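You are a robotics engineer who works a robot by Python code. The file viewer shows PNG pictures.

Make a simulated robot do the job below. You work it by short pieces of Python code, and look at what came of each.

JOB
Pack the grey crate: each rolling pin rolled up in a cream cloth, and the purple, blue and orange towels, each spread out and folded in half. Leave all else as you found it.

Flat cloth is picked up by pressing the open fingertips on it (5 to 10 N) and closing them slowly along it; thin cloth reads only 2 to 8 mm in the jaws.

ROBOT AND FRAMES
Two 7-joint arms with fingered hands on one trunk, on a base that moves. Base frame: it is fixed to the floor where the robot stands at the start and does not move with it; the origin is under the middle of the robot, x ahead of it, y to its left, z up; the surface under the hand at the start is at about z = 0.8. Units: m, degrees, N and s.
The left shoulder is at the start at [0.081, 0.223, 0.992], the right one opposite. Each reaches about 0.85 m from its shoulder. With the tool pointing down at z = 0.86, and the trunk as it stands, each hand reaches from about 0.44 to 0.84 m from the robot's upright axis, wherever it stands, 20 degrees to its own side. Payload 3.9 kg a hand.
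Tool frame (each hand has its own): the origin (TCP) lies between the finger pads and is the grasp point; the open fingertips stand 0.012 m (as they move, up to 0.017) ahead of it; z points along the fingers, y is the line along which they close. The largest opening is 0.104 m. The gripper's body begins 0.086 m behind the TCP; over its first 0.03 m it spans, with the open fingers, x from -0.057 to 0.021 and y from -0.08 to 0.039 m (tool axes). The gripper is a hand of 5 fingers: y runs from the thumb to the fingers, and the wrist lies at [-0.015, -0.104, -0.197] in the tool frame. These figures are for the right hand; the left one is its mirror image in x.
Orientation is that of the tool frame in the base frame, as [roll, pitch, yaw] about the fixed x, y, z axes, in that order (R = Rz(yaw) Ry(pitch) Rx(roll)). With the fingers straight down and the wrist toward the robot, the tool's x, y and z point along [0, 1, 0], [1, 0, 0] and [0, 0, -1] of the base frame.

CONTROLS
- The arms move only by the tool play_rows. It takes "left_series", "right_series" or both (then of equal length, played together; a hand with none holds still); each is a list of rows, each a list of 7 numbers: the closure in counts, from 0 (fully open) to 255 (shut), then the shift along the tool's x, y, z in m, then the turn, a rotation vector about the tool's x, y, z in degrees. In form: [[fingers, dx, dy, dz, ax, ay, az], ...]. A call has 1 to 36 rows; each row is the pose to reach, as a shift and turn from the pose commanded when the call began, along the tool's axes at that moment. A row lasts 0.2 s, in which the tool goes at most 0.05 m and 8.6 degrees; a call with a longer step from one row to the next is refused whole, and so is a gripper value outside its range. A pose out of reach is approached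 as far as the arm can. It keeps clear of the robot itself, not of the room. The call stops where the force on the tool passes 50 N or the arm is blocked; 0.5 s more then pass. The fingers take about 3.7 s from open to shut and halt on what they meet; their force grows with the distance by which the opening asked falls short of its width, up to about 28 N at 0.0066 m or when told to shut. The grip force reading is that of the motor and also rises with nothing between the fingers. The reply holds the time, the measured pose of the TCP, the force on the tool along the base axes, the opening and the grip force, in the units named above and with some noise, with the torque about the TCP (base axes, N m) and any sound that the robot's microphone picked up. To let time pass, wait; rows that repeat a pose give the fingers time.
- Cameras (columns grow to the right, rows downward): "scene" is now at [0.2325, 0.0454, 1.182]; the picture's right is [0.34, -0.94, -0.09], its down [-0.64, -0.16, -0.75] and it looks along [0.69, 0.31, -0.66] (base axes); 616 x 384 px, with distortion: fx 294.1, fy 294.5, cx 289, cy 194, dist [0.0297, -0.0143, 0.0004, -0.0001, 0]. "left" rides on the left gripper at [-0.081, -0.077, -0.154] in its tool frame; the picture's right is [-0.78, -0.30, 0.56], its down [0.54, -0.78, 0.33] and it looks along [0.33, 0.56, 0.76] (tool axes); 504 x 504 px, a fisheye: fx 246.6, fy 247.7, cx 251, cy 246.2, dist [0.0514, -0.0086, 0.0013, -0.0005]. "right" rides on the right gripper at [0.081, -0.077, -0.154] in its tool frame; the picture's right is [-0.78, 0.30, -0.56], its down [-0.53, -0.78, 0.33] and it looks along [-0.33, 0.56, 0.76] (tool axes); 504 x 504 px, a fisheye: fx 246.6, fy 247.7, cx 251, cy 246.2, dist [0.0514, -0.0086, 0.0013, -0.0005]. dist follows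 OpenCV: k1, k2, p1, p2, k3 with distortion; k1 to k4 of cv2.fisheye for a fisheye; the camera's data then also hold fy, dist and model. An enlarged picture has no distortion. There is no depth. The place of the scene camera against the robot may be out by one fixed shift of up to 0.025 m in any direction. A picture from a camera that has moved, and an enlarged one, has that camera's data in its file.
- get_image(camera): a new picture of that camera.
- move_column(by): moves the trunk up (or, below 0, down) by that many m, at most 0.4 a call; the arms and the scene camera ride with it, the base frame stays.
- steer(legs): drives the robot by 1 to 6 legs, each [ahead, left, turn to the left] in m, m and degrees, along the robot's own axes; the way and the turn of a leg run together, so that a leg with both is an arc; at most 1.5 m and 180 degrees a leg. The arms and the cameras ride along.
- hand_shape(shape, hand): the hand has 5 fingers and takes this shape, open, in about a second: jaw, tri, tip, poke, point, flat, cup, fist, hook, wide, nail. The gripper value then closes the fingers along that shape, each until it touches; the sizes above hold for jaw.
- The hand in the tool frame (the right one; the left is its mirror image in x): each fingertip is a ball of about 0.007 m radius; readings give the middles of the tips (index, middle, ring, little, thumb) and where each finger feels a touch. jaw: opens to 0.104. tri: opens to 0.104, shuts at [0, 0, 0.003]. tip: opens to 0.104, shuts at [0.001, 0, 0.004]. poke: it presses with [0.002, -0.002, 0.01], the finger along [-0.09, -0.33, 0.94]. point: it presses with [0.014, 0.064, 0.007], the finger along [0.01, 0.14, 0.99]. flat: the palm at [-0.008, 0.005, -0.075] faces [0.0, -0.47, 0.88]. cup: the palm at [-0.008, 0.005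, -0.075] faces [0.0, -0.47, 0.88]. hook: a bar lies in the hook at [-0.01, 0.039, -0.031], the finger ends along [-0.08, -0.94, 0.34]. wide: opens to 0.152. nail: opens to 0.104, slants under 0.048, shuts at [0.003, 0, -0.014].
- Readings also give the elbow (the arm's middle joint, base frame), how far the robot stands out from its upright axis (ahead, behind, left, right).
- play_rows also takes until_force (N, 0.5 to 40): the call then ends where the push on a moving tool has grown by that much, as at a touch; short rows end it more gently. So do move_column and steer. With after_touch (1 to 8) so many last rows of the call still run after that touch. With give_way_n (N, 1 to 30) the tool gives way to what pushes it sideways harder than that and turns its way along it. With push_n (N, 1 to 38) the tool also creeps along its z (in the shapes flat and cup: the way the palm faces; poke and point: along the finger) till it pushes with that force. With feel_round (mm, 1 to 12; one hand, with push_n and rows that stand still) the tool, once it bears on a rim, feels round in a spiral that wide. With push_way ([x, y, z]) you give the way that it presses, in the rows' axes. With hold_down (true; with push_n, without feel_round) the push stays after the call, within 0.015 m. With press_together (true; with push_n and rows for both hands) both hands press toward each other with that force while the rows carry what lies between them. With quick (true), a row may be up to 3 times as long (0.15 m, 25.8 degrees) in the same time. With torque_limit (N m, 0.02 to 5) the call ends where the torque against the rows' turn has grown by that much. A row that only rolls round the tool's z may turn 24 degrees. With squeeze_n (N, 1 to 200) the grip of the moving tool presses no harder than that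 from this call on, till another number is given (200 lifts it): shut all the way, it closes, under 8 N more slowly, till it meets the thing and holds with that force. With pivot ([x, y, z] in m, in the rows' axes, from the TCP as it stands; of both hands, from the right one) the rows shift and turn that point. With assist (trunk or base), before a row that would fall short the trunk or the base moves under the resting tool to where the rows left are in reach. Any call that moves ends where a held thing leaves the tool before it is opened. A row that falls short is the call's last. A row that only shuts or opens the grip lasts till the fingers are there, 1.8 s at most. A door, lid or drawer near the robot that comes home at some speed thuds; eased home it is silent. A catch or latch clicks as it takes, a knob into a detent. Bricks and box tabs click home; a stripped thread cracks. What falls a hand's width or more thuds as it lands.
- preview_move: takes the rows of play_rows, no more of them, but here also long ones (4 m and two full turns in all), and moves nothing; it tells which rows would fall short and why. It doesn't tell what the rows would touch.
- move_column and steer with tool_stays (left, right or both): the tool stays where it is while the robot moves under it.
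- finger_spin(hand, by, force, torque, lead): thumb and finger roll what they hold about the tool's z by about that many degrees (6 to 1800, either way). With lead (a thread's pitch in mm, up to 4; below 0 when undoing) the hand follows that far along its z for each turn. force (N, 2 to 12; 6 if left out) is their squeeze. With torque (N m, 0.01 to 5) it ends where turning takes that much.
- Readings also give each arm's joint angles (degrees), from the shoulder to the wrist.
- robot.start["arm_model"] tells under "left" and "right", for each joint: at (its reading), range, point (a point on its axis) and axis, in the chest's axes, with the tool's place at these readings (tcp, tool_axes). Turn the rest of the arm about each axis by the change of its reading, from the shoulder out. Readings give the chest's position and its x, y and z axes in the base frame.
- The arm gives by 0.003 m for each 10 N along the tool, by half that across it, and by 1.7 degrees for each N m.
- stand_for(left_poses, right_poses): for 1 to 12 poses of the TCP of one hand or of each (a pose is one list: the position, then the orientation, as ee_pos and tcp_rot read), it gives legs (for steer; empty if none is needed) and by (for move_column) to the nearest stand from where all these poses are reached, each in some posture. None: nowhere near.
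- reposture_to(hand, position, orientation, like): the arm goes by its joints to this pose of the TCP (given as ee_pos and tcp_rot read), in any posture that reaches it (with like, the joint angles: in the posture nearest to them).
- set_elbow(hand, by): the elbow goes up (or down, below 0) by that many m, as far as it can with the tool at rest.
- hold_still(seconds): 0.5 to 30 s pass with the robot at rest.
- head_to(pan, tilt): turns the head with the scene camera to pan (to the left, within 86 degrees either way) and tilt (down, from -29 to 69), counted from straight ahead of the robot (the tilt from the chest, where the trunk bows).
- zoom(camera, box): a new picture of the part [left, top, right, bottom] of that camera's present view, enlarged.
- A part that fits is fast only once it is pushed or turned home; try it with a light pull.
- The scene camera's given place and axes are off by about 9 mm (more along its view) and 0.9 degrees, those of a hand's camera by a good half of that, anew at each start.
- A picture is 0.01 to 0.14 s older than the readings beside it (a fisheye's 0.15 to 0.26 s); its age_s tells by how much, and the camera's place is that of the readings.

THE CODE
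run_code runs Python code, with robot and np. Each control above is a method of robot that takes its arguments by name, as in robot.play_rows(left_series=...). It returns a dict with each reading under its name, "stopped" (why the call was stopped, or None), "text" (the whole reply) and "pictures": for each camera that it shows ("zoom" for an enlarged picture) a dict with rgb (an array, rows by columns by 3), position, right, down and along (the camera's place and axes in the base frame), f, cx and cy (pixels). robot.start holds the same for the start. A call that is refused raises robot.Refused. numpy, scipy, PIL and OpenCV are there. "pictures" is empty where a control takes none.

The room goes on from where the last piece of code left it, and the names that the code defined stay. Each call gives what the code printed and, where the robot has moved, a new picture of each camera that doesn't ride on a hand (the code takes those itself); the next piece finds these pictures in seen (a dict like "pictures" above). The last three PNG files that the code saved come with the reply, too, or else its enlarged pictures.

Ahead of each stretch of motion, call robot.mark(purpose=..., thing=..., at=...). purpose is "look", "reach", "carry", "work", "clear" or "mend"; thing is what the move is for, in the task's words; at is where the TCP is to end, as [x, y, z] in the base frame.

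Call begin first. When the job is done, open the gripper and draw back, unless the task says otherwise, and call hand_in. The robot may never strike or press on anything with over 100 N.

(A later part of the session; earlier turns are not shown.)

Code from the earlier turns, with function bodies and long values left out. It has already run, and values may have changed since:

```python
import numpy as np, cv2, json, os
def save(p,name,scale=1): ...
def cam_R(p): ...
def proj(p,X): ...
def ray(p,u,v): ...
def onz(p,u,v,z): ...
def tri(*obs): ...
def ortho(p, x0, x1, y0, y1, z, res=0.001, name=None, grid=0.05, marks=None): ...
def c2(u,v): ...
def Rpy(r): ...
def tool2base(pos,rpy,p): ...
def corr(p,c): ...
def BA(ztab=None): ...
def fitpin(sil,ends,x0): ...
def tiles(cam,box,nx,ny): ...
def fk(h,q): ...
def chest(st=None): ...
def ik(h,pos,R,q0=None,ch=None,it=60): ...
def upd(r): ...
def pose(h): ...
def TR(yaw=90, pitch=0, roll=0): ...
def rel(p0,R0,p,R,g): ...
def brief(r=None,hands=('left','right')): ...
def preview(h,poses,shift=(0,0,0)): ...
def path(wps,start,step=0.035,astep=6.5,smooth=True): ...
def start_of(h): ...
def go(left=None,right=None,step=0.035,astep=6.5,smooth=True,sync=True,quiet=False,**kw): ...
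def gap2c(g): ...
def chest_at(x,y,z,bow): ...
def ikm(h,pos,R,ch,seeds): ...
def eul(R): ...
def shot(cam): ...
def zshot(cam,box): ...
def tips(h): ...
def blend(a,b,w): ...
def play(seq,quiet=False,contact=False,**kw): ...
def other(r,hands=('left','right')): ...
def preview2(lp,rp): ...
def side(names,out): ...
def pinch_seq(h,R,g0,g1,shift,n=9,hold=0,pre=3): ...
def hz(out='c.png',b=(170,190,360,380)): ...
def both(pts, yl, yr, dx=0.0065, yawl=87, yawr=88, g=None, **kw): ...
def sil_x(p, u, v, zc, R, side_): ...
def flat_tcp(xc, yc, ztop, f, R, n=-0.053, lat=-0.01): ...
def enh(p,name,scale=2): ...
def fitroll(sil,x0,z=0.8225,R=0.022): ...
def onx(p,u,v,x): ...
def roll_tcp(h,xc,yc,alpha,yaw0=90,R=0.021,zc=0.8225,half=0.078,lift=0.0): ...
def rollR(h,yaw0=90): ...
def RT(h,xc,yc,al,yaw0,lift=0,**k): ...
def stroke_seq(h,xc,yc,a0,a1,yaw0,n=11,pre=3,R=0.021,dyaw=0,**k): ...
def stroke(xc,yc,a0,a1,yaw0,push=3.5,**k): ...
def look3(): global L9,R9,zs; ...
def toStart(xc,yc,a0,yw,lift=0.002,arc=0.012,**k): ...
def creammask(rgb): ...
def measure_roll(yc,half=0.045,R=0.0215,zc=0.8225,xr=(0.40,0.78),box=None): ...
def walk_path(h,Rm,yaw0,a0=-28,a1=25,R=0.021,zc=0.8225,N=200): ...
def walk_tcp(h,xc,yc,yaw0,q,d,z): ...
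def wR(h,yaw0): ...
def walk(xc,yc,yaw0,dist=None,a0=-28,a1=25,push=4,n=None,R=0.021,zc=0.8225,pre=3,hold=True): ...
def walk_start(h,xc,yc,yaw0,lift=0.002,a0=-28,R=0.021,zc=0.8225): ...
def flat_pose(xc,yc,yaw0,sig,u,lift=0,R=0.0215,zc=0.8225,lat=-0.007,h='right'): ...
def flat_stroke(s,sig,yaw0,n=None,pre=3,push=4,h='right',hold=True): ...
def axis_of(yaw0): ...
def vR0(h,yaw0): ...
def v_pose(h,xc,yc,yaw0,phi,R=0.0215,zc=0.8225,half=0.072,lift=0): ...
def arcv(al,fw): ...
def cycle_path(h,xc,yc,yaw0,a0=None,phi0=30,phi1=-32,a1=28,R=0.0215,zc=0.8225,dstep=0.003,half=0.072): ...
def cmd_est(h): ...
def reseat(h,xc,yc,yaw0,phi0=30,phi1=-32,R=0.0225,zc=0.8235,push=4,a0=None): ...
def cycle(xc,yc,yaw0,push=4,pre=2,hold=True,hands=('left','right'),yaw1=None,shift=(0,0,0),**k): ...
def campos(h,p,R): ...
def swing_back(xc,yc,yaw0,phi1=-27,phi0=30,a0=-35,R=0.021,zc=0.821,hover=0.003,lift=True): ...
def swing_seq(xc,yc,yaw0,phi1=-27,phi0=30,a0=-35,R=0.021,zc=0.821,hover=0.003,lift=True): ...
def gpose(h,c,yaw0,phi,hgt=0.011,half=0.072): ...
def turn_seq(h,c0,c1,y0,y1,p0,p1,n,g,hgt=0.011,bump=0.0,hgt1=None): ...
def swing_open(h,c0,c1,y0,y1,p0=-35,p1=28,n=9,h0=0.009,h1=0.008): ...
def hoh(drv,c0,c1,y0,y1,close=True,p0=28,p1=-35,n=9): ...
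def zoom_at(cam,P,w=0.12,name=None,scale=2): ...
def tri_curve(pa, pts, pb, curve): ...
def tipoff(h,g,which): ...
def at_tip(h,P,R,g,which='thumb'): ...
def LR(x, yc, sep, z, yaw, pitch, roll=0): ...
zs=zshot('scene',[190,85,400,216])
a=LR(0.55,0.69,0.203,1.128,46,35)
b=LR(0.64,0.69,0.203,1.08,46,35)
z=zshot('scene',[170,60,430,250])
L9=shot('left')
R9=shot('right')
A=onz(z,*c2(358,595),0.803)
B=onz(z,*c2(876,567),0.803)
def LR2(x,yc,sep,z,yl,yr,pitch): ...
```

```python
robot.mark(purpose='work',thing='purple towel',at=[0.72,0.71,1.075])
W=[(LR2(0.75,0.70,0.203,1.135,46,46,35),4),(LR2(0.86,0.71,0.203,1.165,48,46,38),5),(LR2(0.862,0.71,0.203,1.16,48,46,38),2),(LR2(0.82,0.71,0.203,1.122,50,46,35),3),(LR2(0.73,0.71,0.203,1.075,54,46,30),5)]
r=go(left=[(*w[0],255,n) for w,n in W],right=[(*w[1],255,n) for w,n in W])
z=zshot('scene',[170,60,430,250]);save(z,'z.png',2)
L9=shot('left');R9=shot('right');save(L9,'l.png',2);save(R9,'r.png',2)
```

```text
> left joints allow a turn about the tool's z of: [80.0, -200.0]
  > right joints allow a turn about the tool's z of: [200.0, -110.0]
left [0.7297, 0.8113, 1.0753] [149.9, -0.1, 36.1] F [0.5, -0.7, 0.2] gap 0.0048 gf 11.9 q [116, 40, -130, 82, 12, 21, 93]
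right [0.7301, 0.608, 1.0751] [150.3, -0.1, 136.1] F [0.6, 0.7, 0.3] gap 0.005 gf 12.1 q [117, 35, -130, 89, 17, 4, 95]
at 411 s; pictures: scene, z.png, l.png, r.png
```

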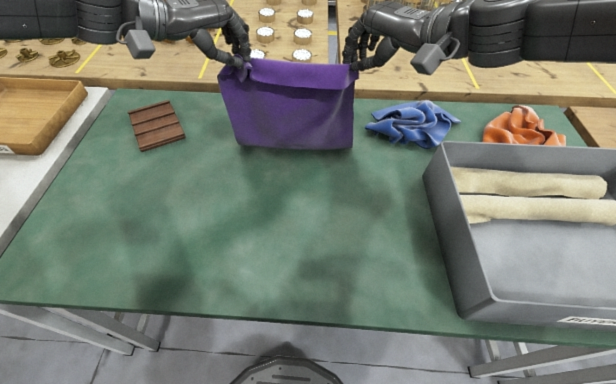

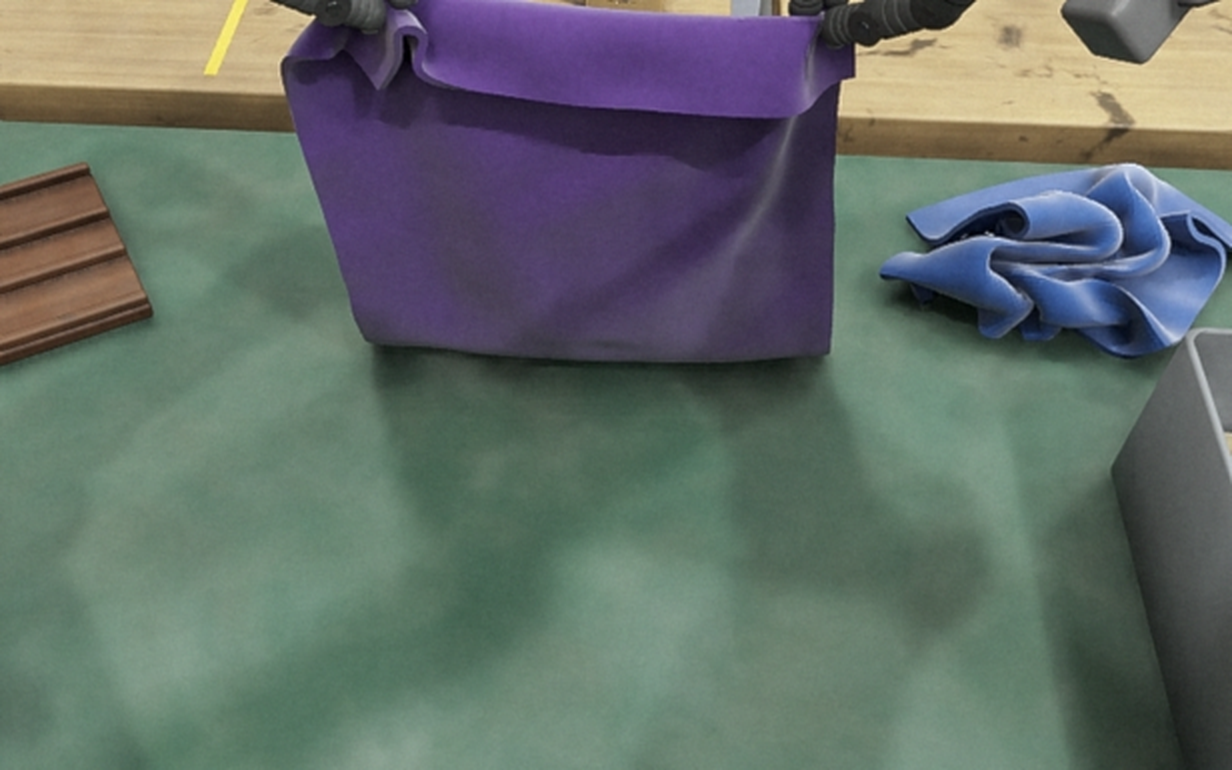

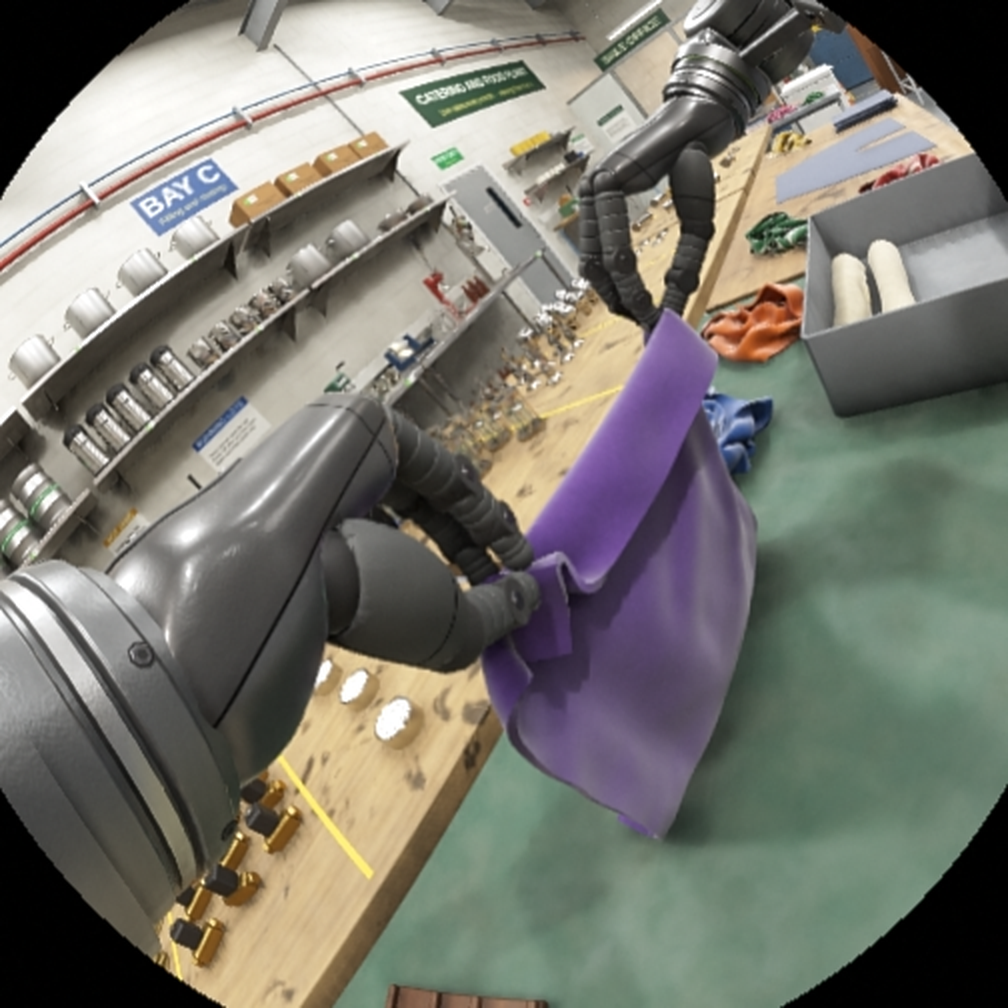

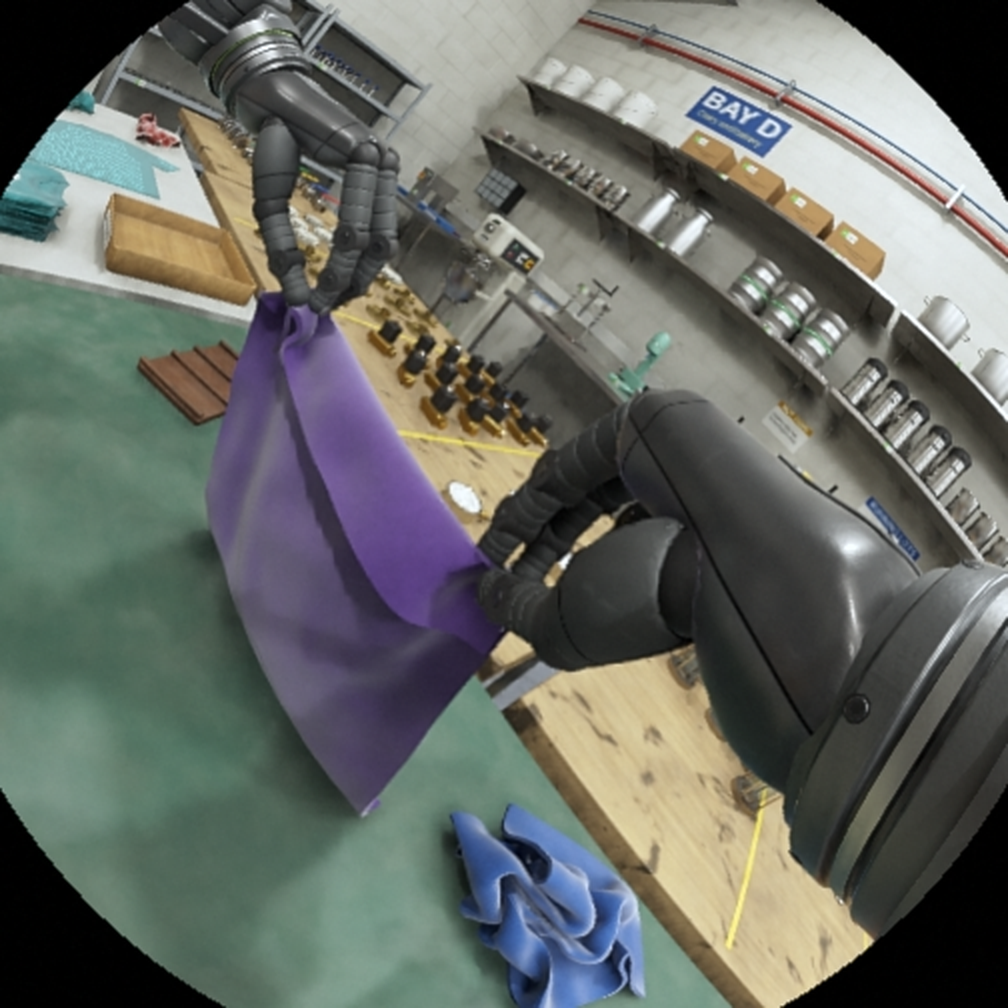

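```python
robot.mark(purpose='work',thing='purple towel',at=[0.48,0.71,0.82])
W=[(LR2(0.645,0.71,0.203,0.985,60,46,22),5),(LR2(0.555,0.71,0.203,0.89,68,46,12),5),(LR2(0.50,0.71,0.203,0.835,73,46,5),4),(LR2(0.475,0.71,0.203,0.821,75,46,3),3)]
r=go(left=[(*w[0],255,n) for w,n in W],right=[(*w[1],255,n) for w,n in W])
ZB=[150,110,450,330]
look3()
```

```text
> left joints allow a turn about the tool's z of: [0.0, 0.0]
  > right joints allow a turn about the tool's z of: [120.0, -30.0]
left [0.4754, 0.811, 0.8211] [176.9, 0.2, 15.2] F [0.4, -0.1, 0.4] gap 0.0048 gf 12.4 q [104, 40, -146, 114, -77, 3, 154]
right [0.4749, 0.6088, 0.8209] [177.0, -0.1, 135.8] F [0.3, 0.2, 0.2] gap 0.0048 gf 12.0 q [89, 41, -128, 124, 17, -38, 77]
at 416 s; pictures: scene, s.png, l.png, r.png
```

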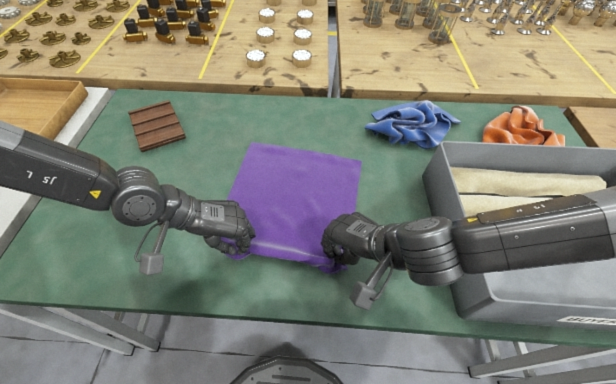

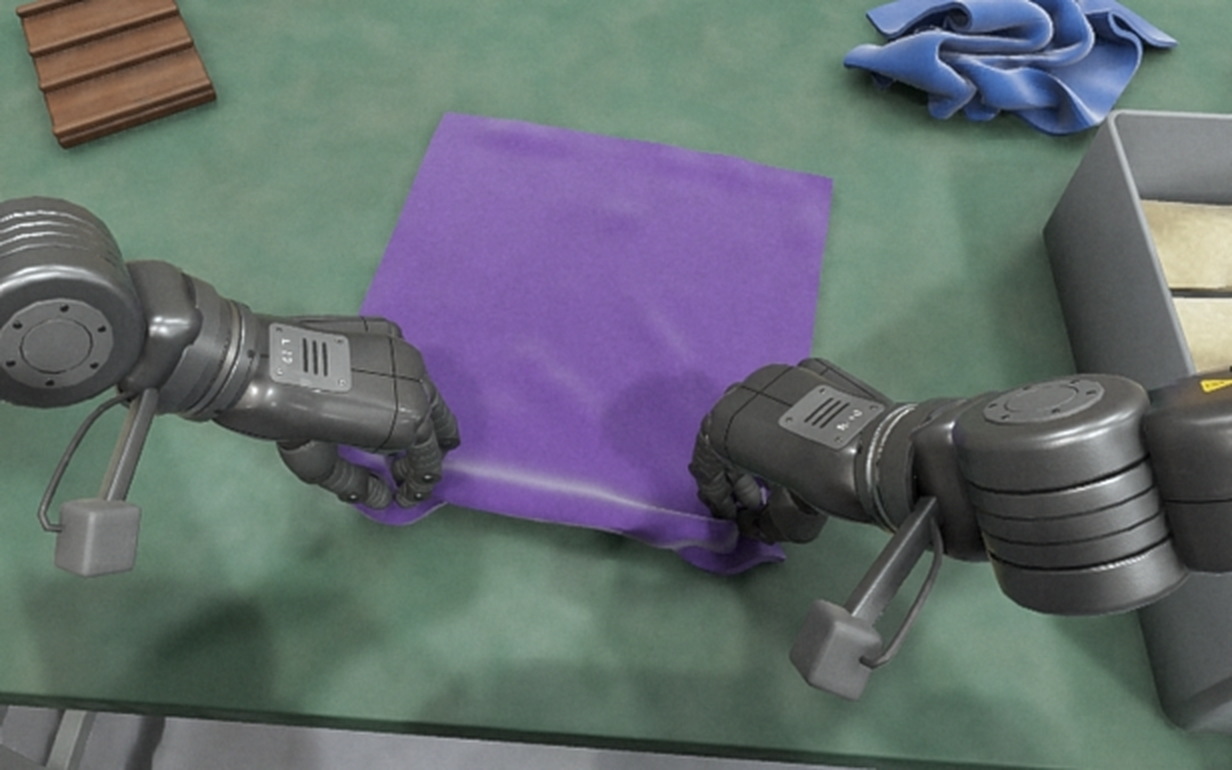

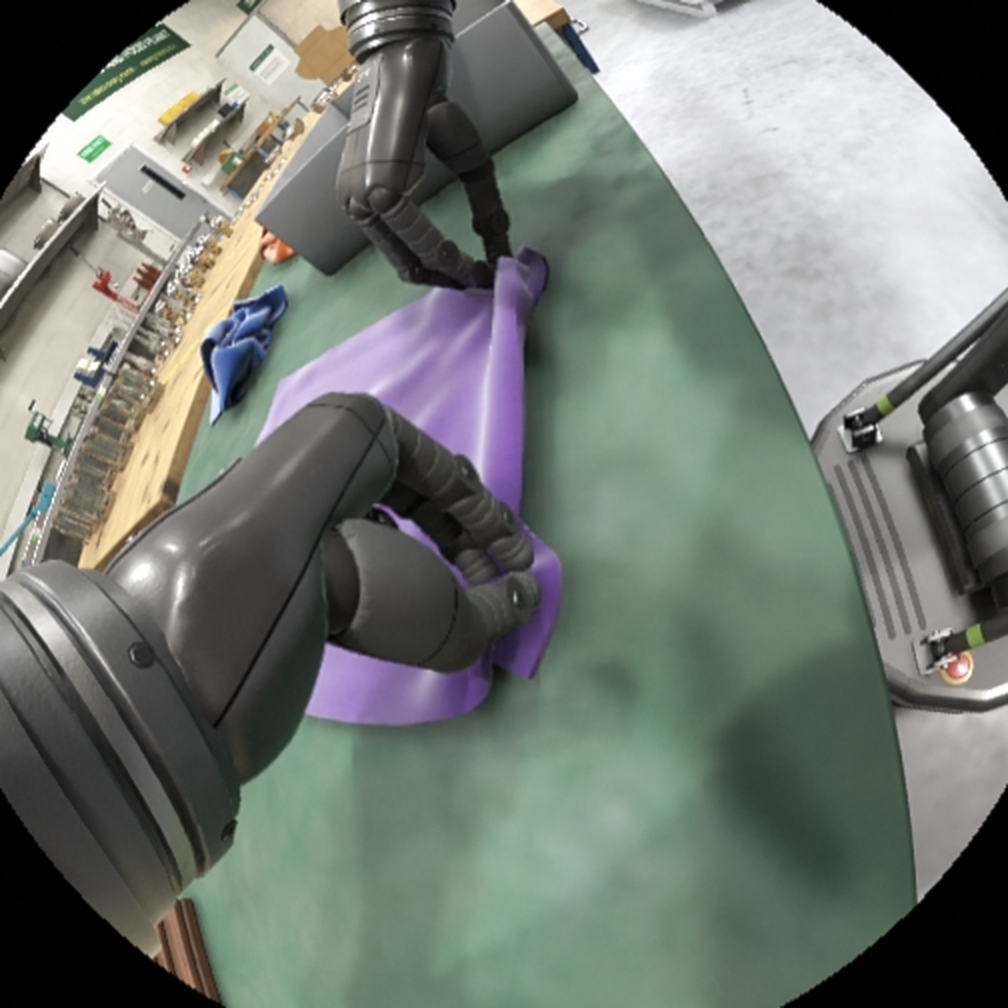

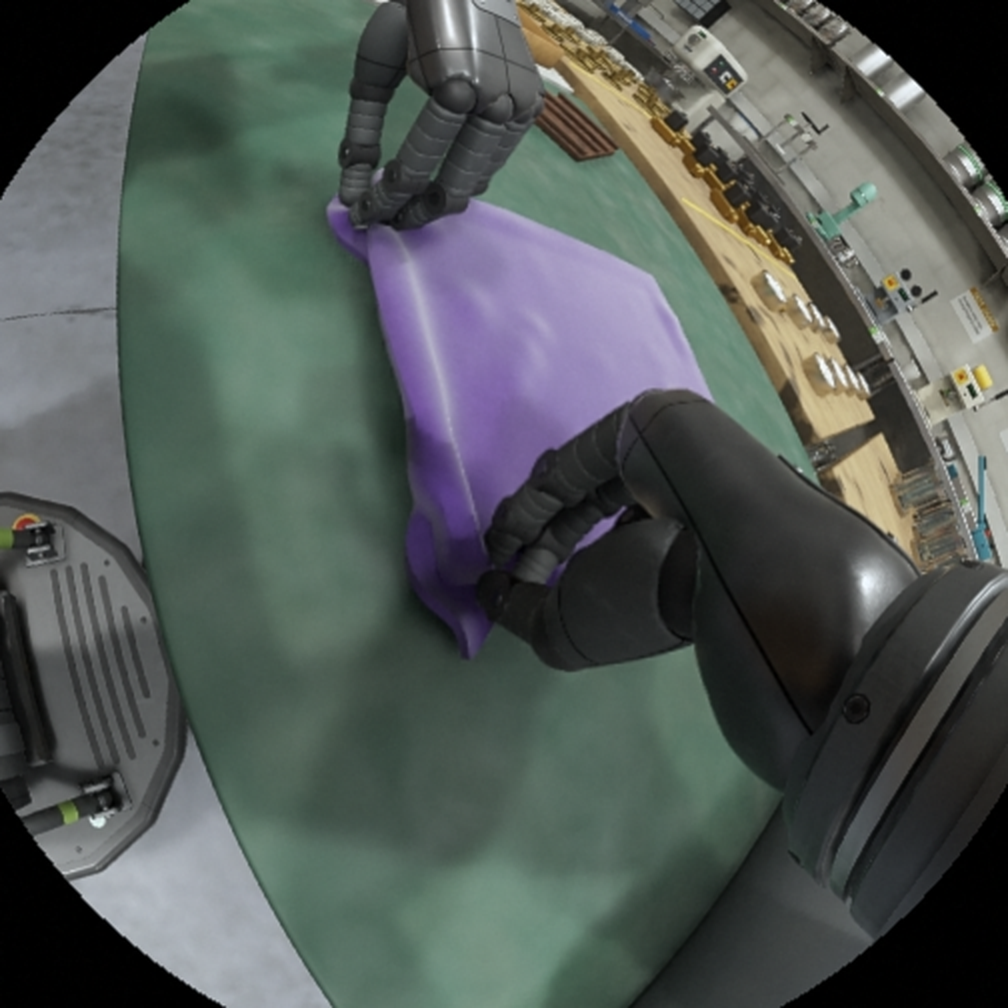

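```python
a=zshot('left',[180,100,330,370]);b=zshot('right',[130,80,300,350]);c=zshot('scene',[215,215,365,300])
save(a,'a.png',2);save(b,'b.png',2);save(c,'c.png',2)
for n,(u,v) in dict(FL=(445,113),FR=(833,180),NR=(785,558),nm=(560,522)).items(): print(n,onz(zs,*c2(u,v),0.803))
```

```text
FL [0.79798713 0.83163549 0.803     ]
FR [0.751351   0.53919535 0.803     ]
NR [0.45975801 0.58449169 0.803     ]
nm [0.47128617 0.71313952 0.803     ]
at 416 s; pictures: a.png, b.png, c.png
```

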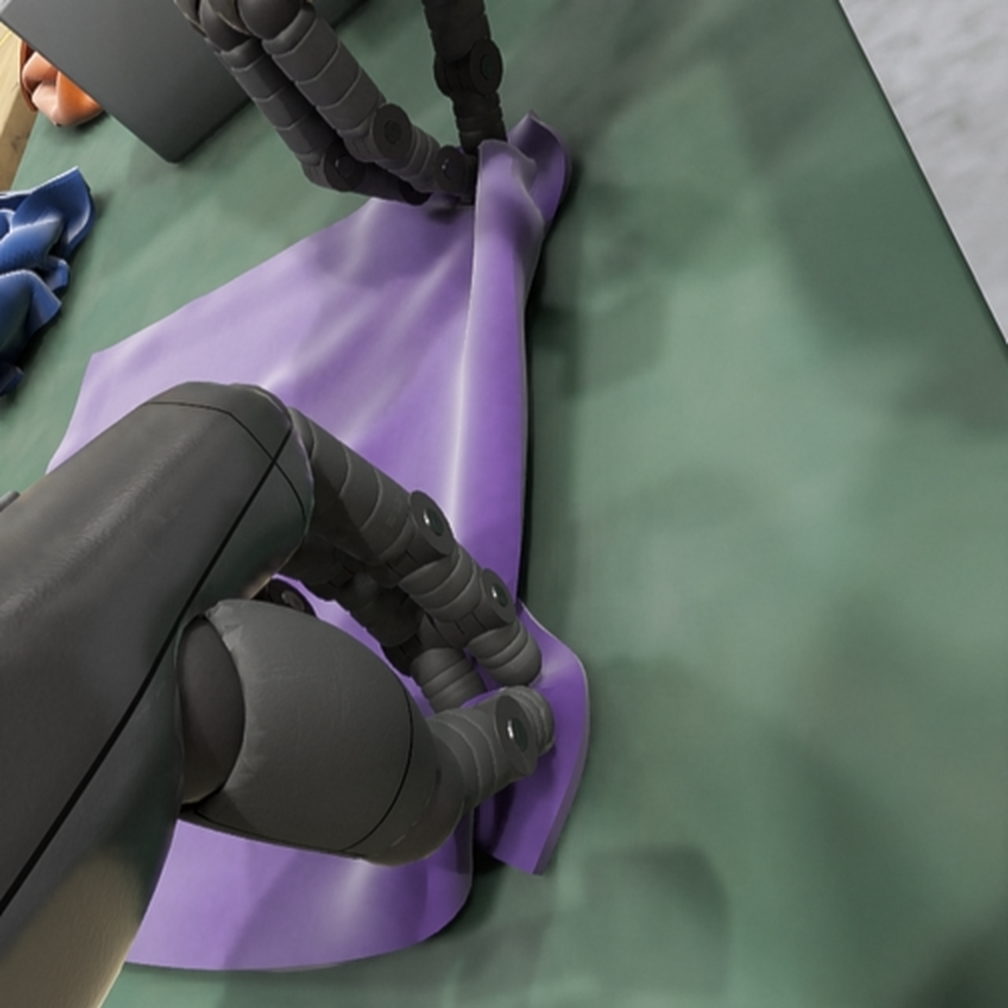

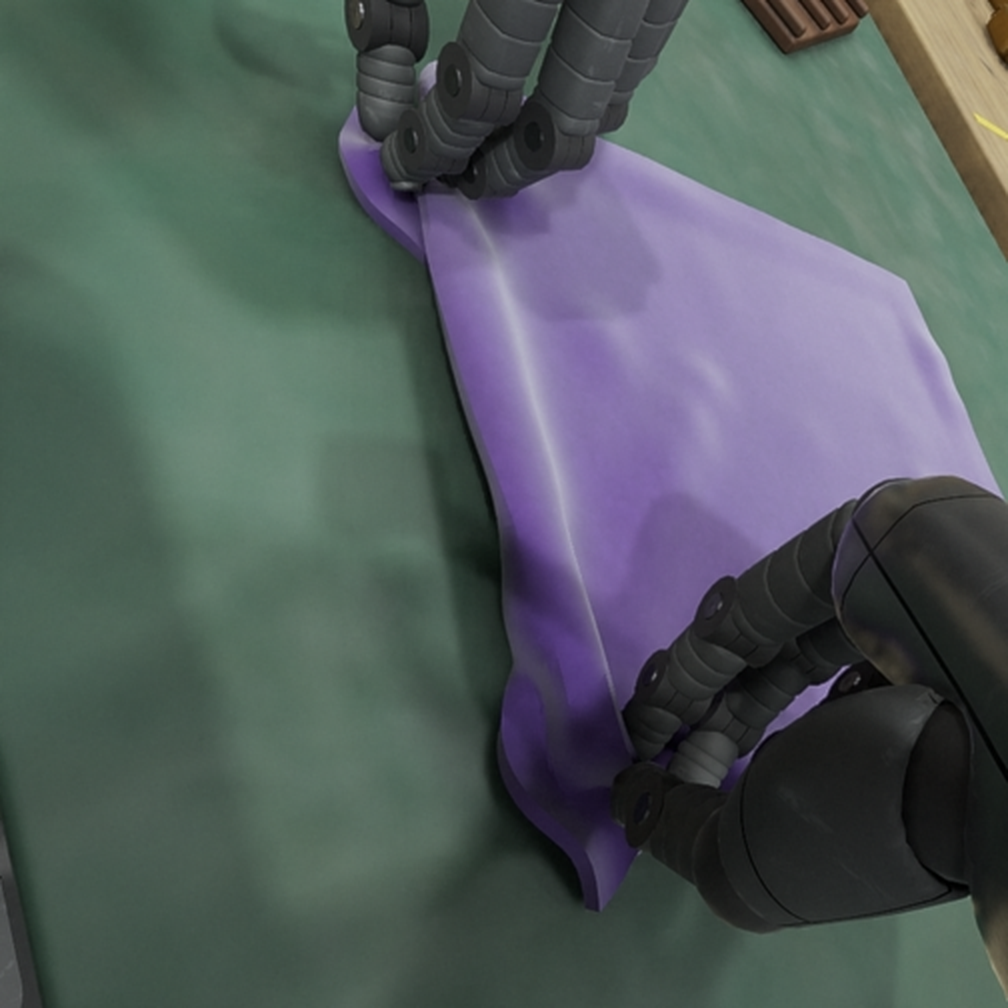

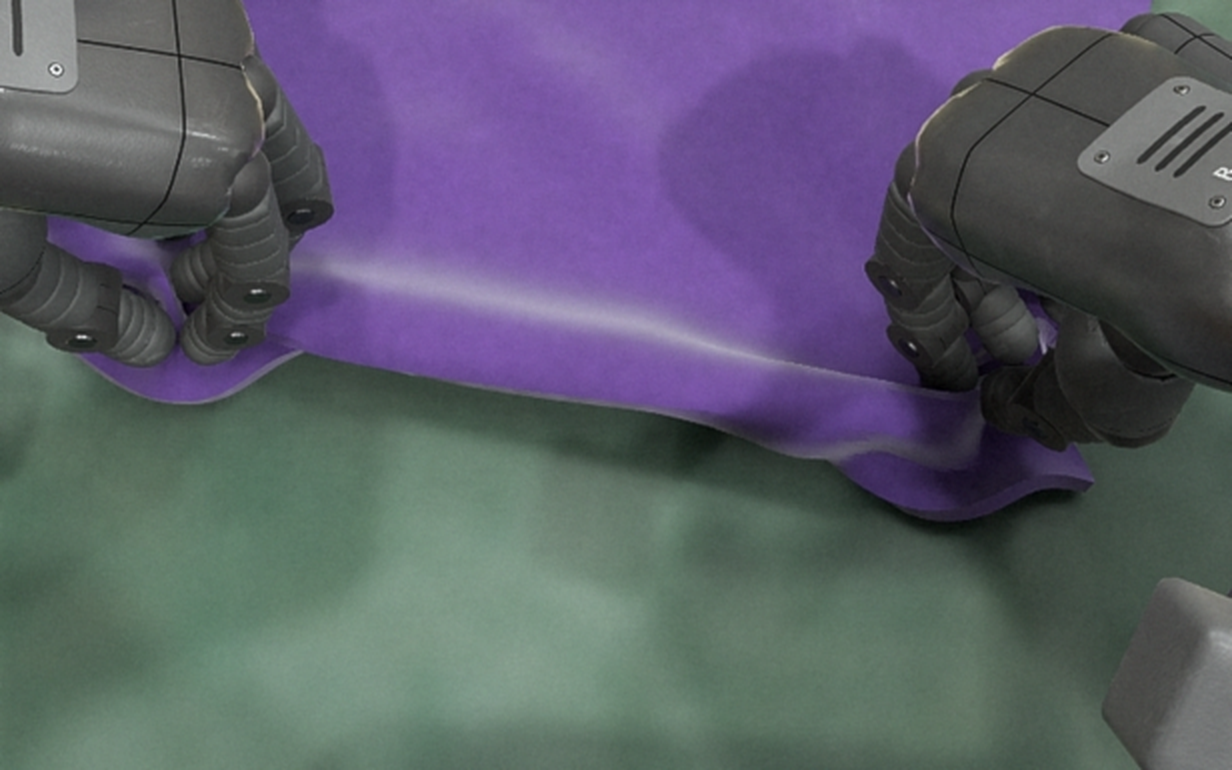

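```python
robot.mark(purpose='work',thing='purple towel',at=[0.475,0.715,0.818])
W=[(LR2(0.483,0.712,0.203,0.862,72,50,0),3),(LR2(0.497,0.713,0.203,0.842,72,52,-2),3),(LR2(0.520,0.715,0.203,0.821,72,54,-2),4)]
print(preview2([w[0][0] for w in W],[w[0][1] for w in W]).split('left fingertips')[0])
r=go(left=[(*w[0],255,n) for w,n in W],right=[(*w[1],255,n) for w,n in W])
a=zshot('left',[180,100,330,370]);b=zshot('right',[130,80,300,350]);c=zshot('scene',[215,185,365,285])
save(a,'a.png',2);save(b,'b.png',2);save(c,'c.png',2)
```

```text
every row is in reach

  > left joints allow a turn about the tool's z of: [0.0, 0.0]
  > right joints allow a turn about the tool's z of: [140.0, -10.0]
left [0.5202, 0.8167, 0.821] [-178.0, -0.2, 18.0] F [-0.4, -0.9, 1.6] gap 0.0048 gf 11.5 q [90, 46, -121, 106, -89, 26, 162]
right [0.5198, 0.6144, 0.8225] [-177.9, 0.0, 144.0] F [-0.5, 1.0, 2.5] gap 0.0048 gf 11.5 q [95, 35, -129, 111, 45, -27, 52]
at 419 s; pictures: scene, a.png, b.png, c.png
```

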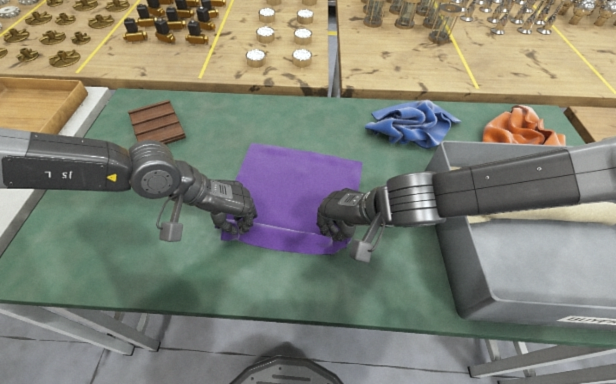

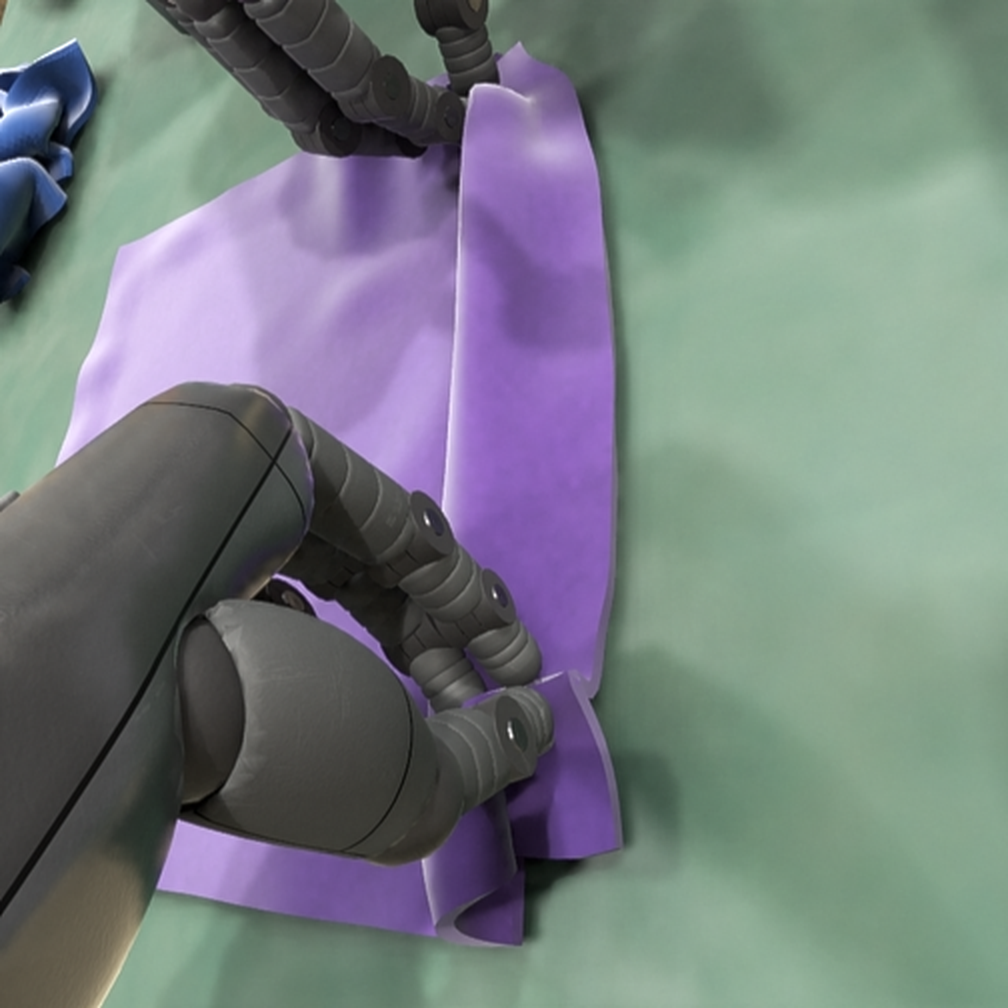

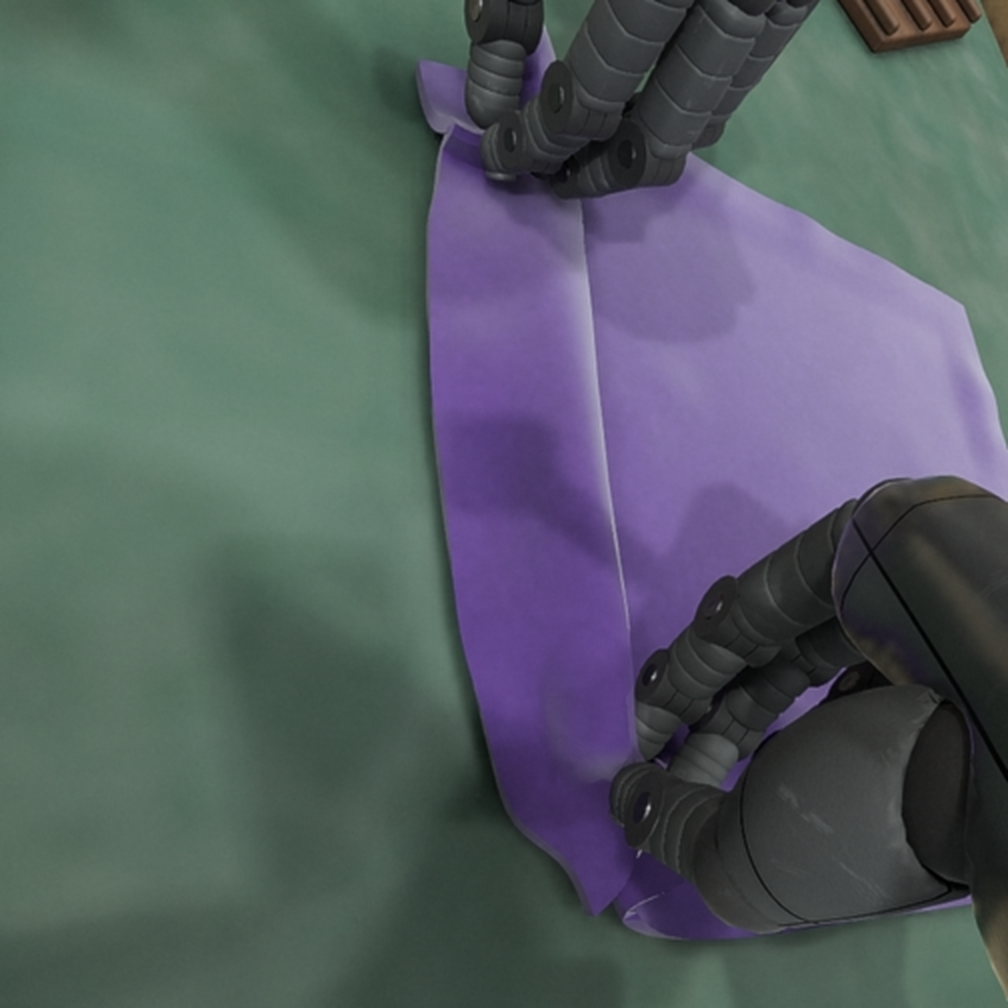

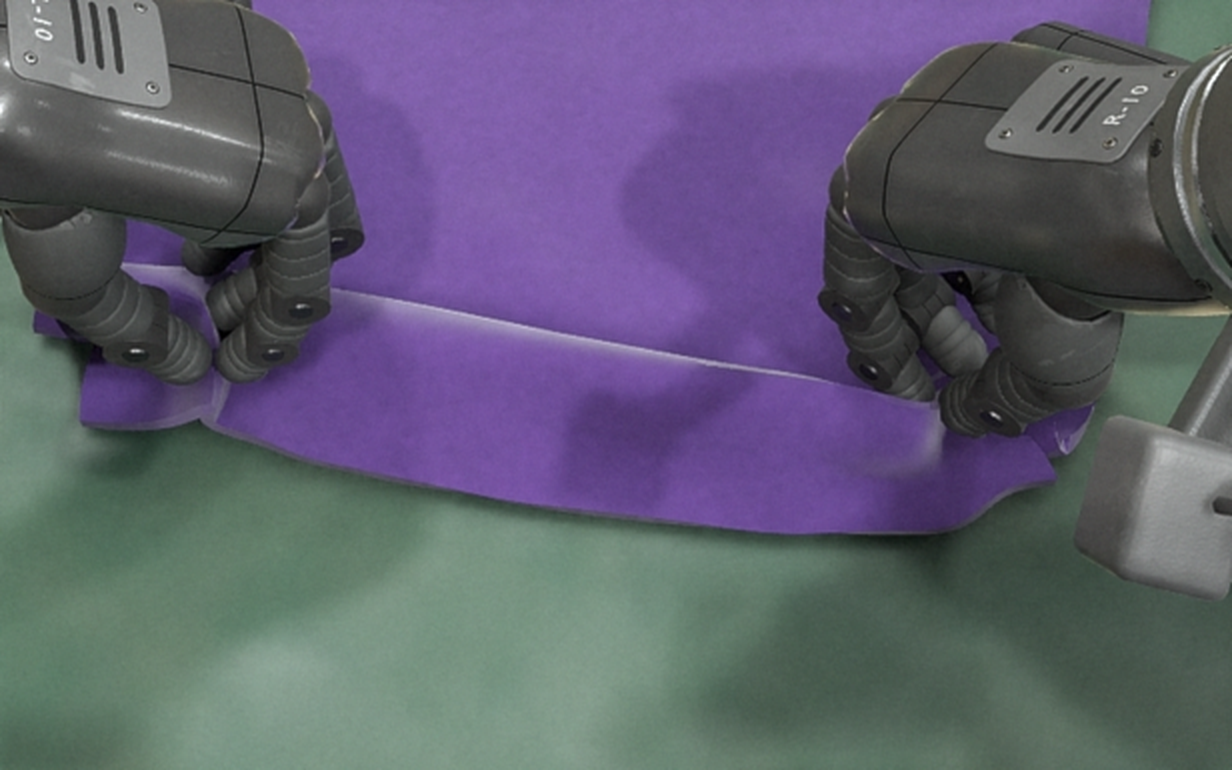

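```python
robot.mark(purpose='work',thing='purple towel',at=[0.475,0.715,0.818])
RL=TR(18,0);RR=TR(142,0)
pl=np.array([0.484,0.820,0.818]);pr=np.array([0.470,0.617,0.818])
r=go(left=[((0.505,0.818,0.822),RL,255,2),(pl,RL,255,3)],right=[((0.50,0.615,0.823),RR,255,2),(pr,RR,255,3)])
robot.mark(purpose='clear',thing='purple towel',at=[0.48,0.715,0.87])
g=gap2c(0.036)
pl2=pl-RL[:,1]*0.014+[0,0,-0.002];pr2=pr-RR[:,1]*0.014+[0,0,-0.002]
r=go(left=[(pl2,RL,g,6),(pl2+[0,0.002,0.012],RL,g,2),(pl2+[0.01,0.02,0.06],TR(25,4),gap2c(0.045),3)],right=[(pr2,RR,g,6),(pr2+[0,-0.002,0.012],RR,g,2),(pr2+[0.01,-0.015,0.06],TR(138,4),gap2c(0.045),3)])
look3()
```

```text
> left joints allow a turn about the tool's z of: [0.0, 0.0]
  > right joints allow a turn about the tool's z of: [130.0, -30.0]
left [0.4841, 0.82, 0.8196] [180.0, -0.5, 18.0] F [1.0, -1.8, 2.9] gap 0.0048 gf 11.5 q [86, 52, -119, 114, -101, 25, 169]
right [0.4709, 0.617, 0.8196] [179.7, 0.2, 141.9] F [2.1, 1.8, 4.4] gap 0.005 gf 11.9 q [86, 41, -122, 122, 30, -37, 60]
  > left joints allow a turn about the tool's z of: [0.0, 0.0]
  > right joints allow a turn about the tool's z of: [120.0, -20.0]
left [0.4895, 0.8535, 0.8745] [175.8, 0.2, 24.8] F [0.4, -0.2, -0.2] gap 0.0451 gf 0.0 q [91, 63, -116, 119, -94, 27, 166]
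right [0.4712, 0.5903, 0.8728] [176.1, -0.1, 138.1] F [0.2, -0.4, 0.0] gap 0.0437 gf 0.1 q [92, 50, -121, 130, 32, -38, 60]
   off right [-0.0002 -0.0007 -0.0032]
at 424 s; pictures: scene, s.png, l.png, r.png
```

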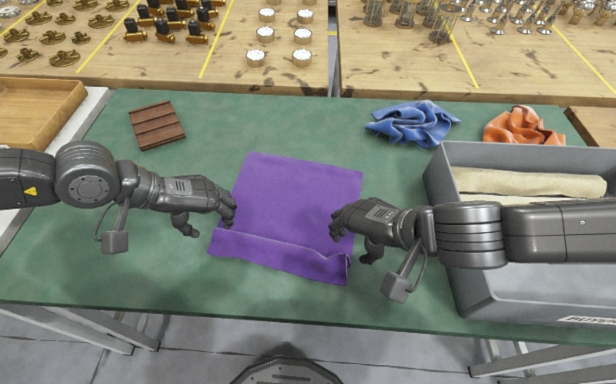

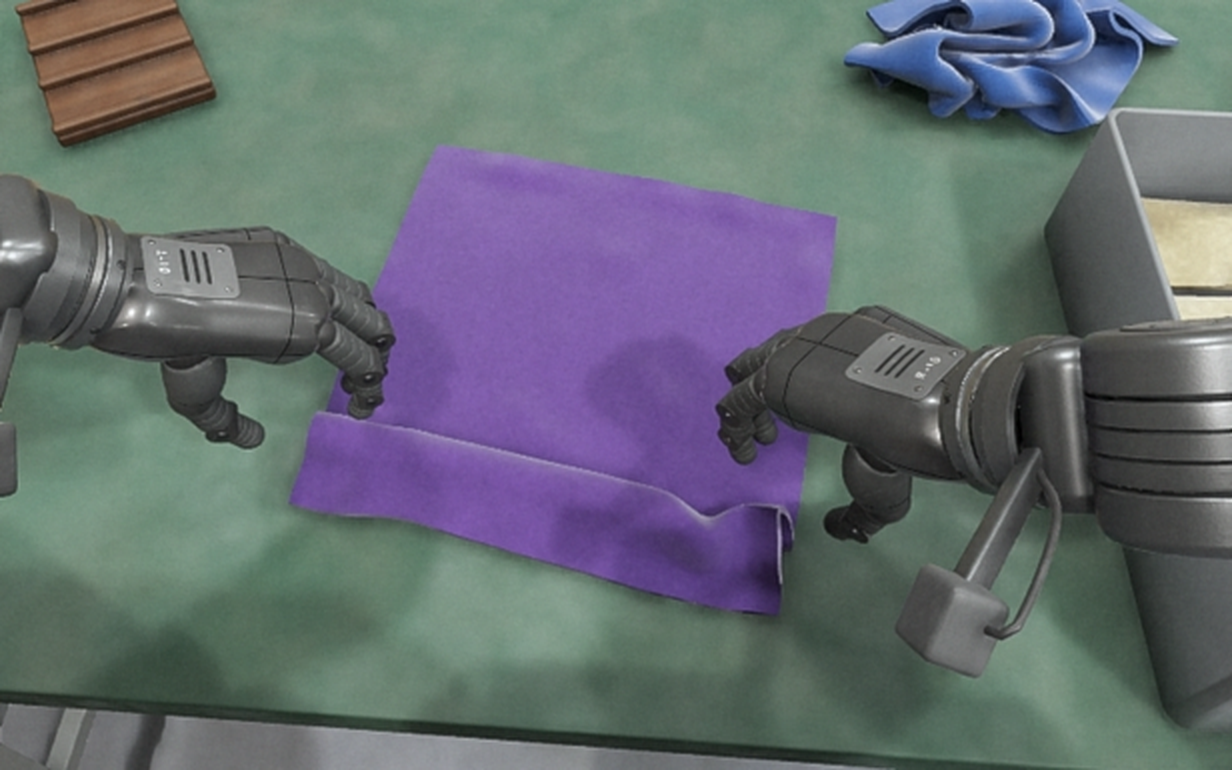

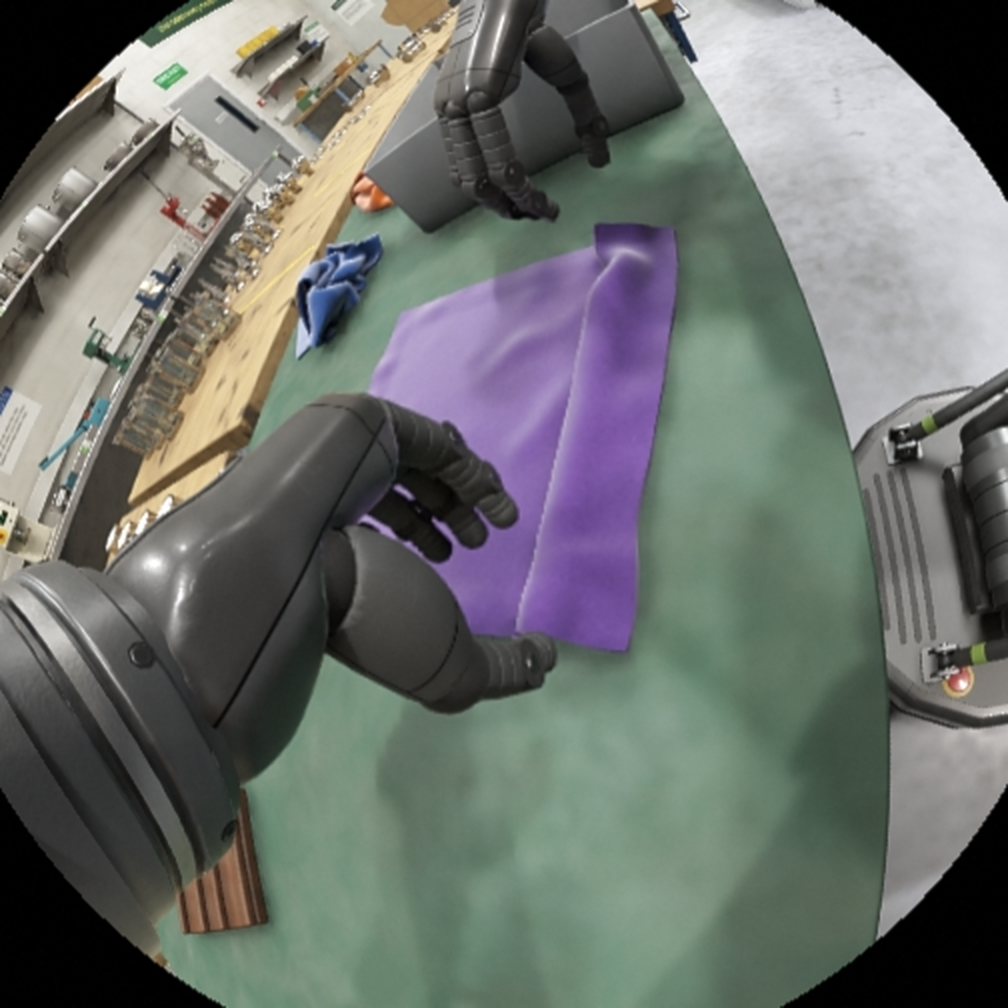

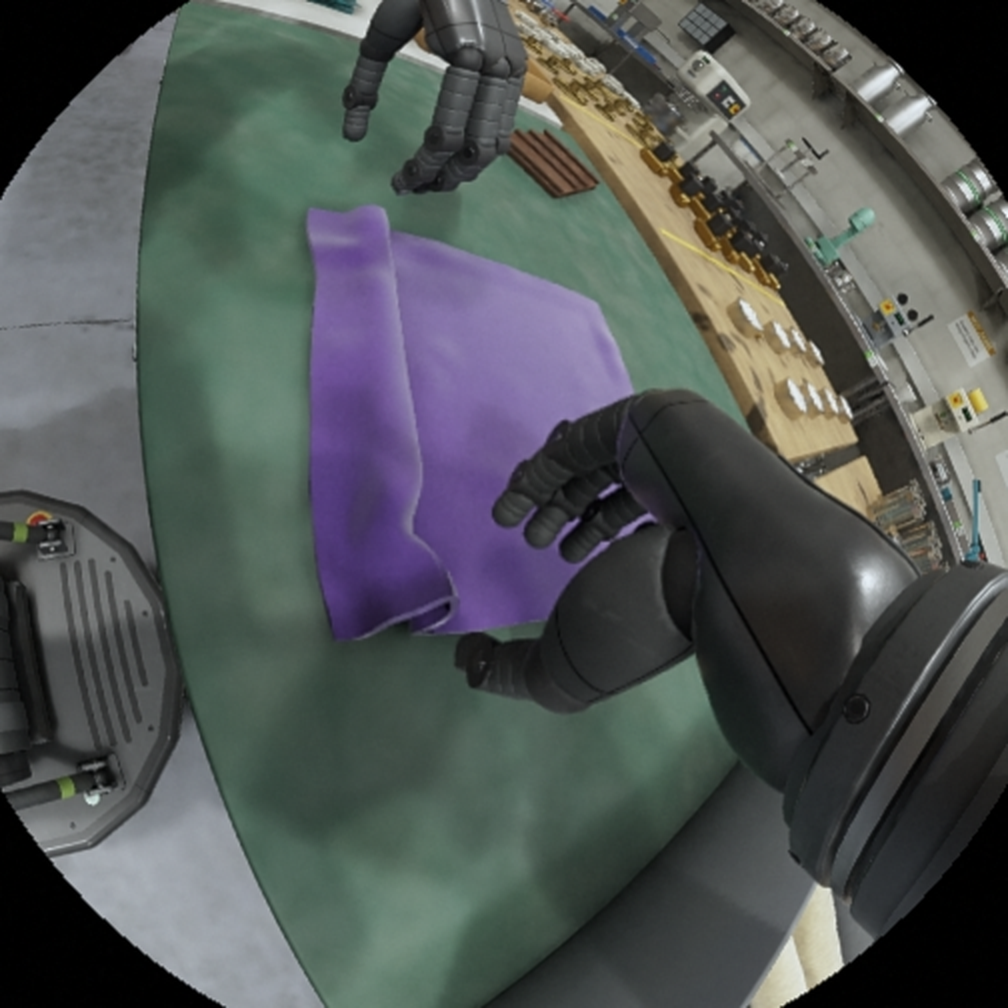

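```python
ortho(zs,0.38,0.82,0.48,0.94,0.804,0.0005,'o.png')
for n,(u,v) in dict(FL=(438,146),FR=(837,217),NR=(779,613),NL=(291,503)).items(): print(n,onz(zs,*c2(u,v),0.804))
print(tri((zs,*c2(779,613)),(R9,*c2(335,639)),(L9,*c2(675,228))))
print(tri((zs,*c2(291,503)),(R9,*c2(308,210)),(L9,*c2(628,651))))
print('ridge L',tri((zs,*c2(317,412)),(R9,*c2(385,208))))
print('ridge R',tri((zs,*c2(785,508)),(R9,*c2(455,597))))
print('under R',tri((zs,*c2(790,550)),(R9,*c2(415,632))))
a=zshot('right',[140,230,280,350]);save(a,'a.png',2)
```

```text
FL [0.76021588 0.83083266 0.804     ]
FR [0.71364286 0.53924981 0.804     ]
NR [0.42663295 0.58934055 0.804     ]
NL [0.46915614 0.8703151  0.804     ]
(array([0.4258, 0.5902, 0.8063]), [0.0004, 0.0007, 0.0007])
(array([0.4689, 0.8686, 0.806 ]), [0.0012, 0.0009, 0.0006])
ridge L (array([0.5202, 0.8623, 0.8238]), [0.0009, 0.0009])
ridge R (array([0.4703, 0.5908, 0.8426]), [0.0004, 0.0004])
under R (array([0.46  , 0.5833, 0.8144]), [0.0011, 0.0011])
at 424 s; pictures: o.png, a.png
```

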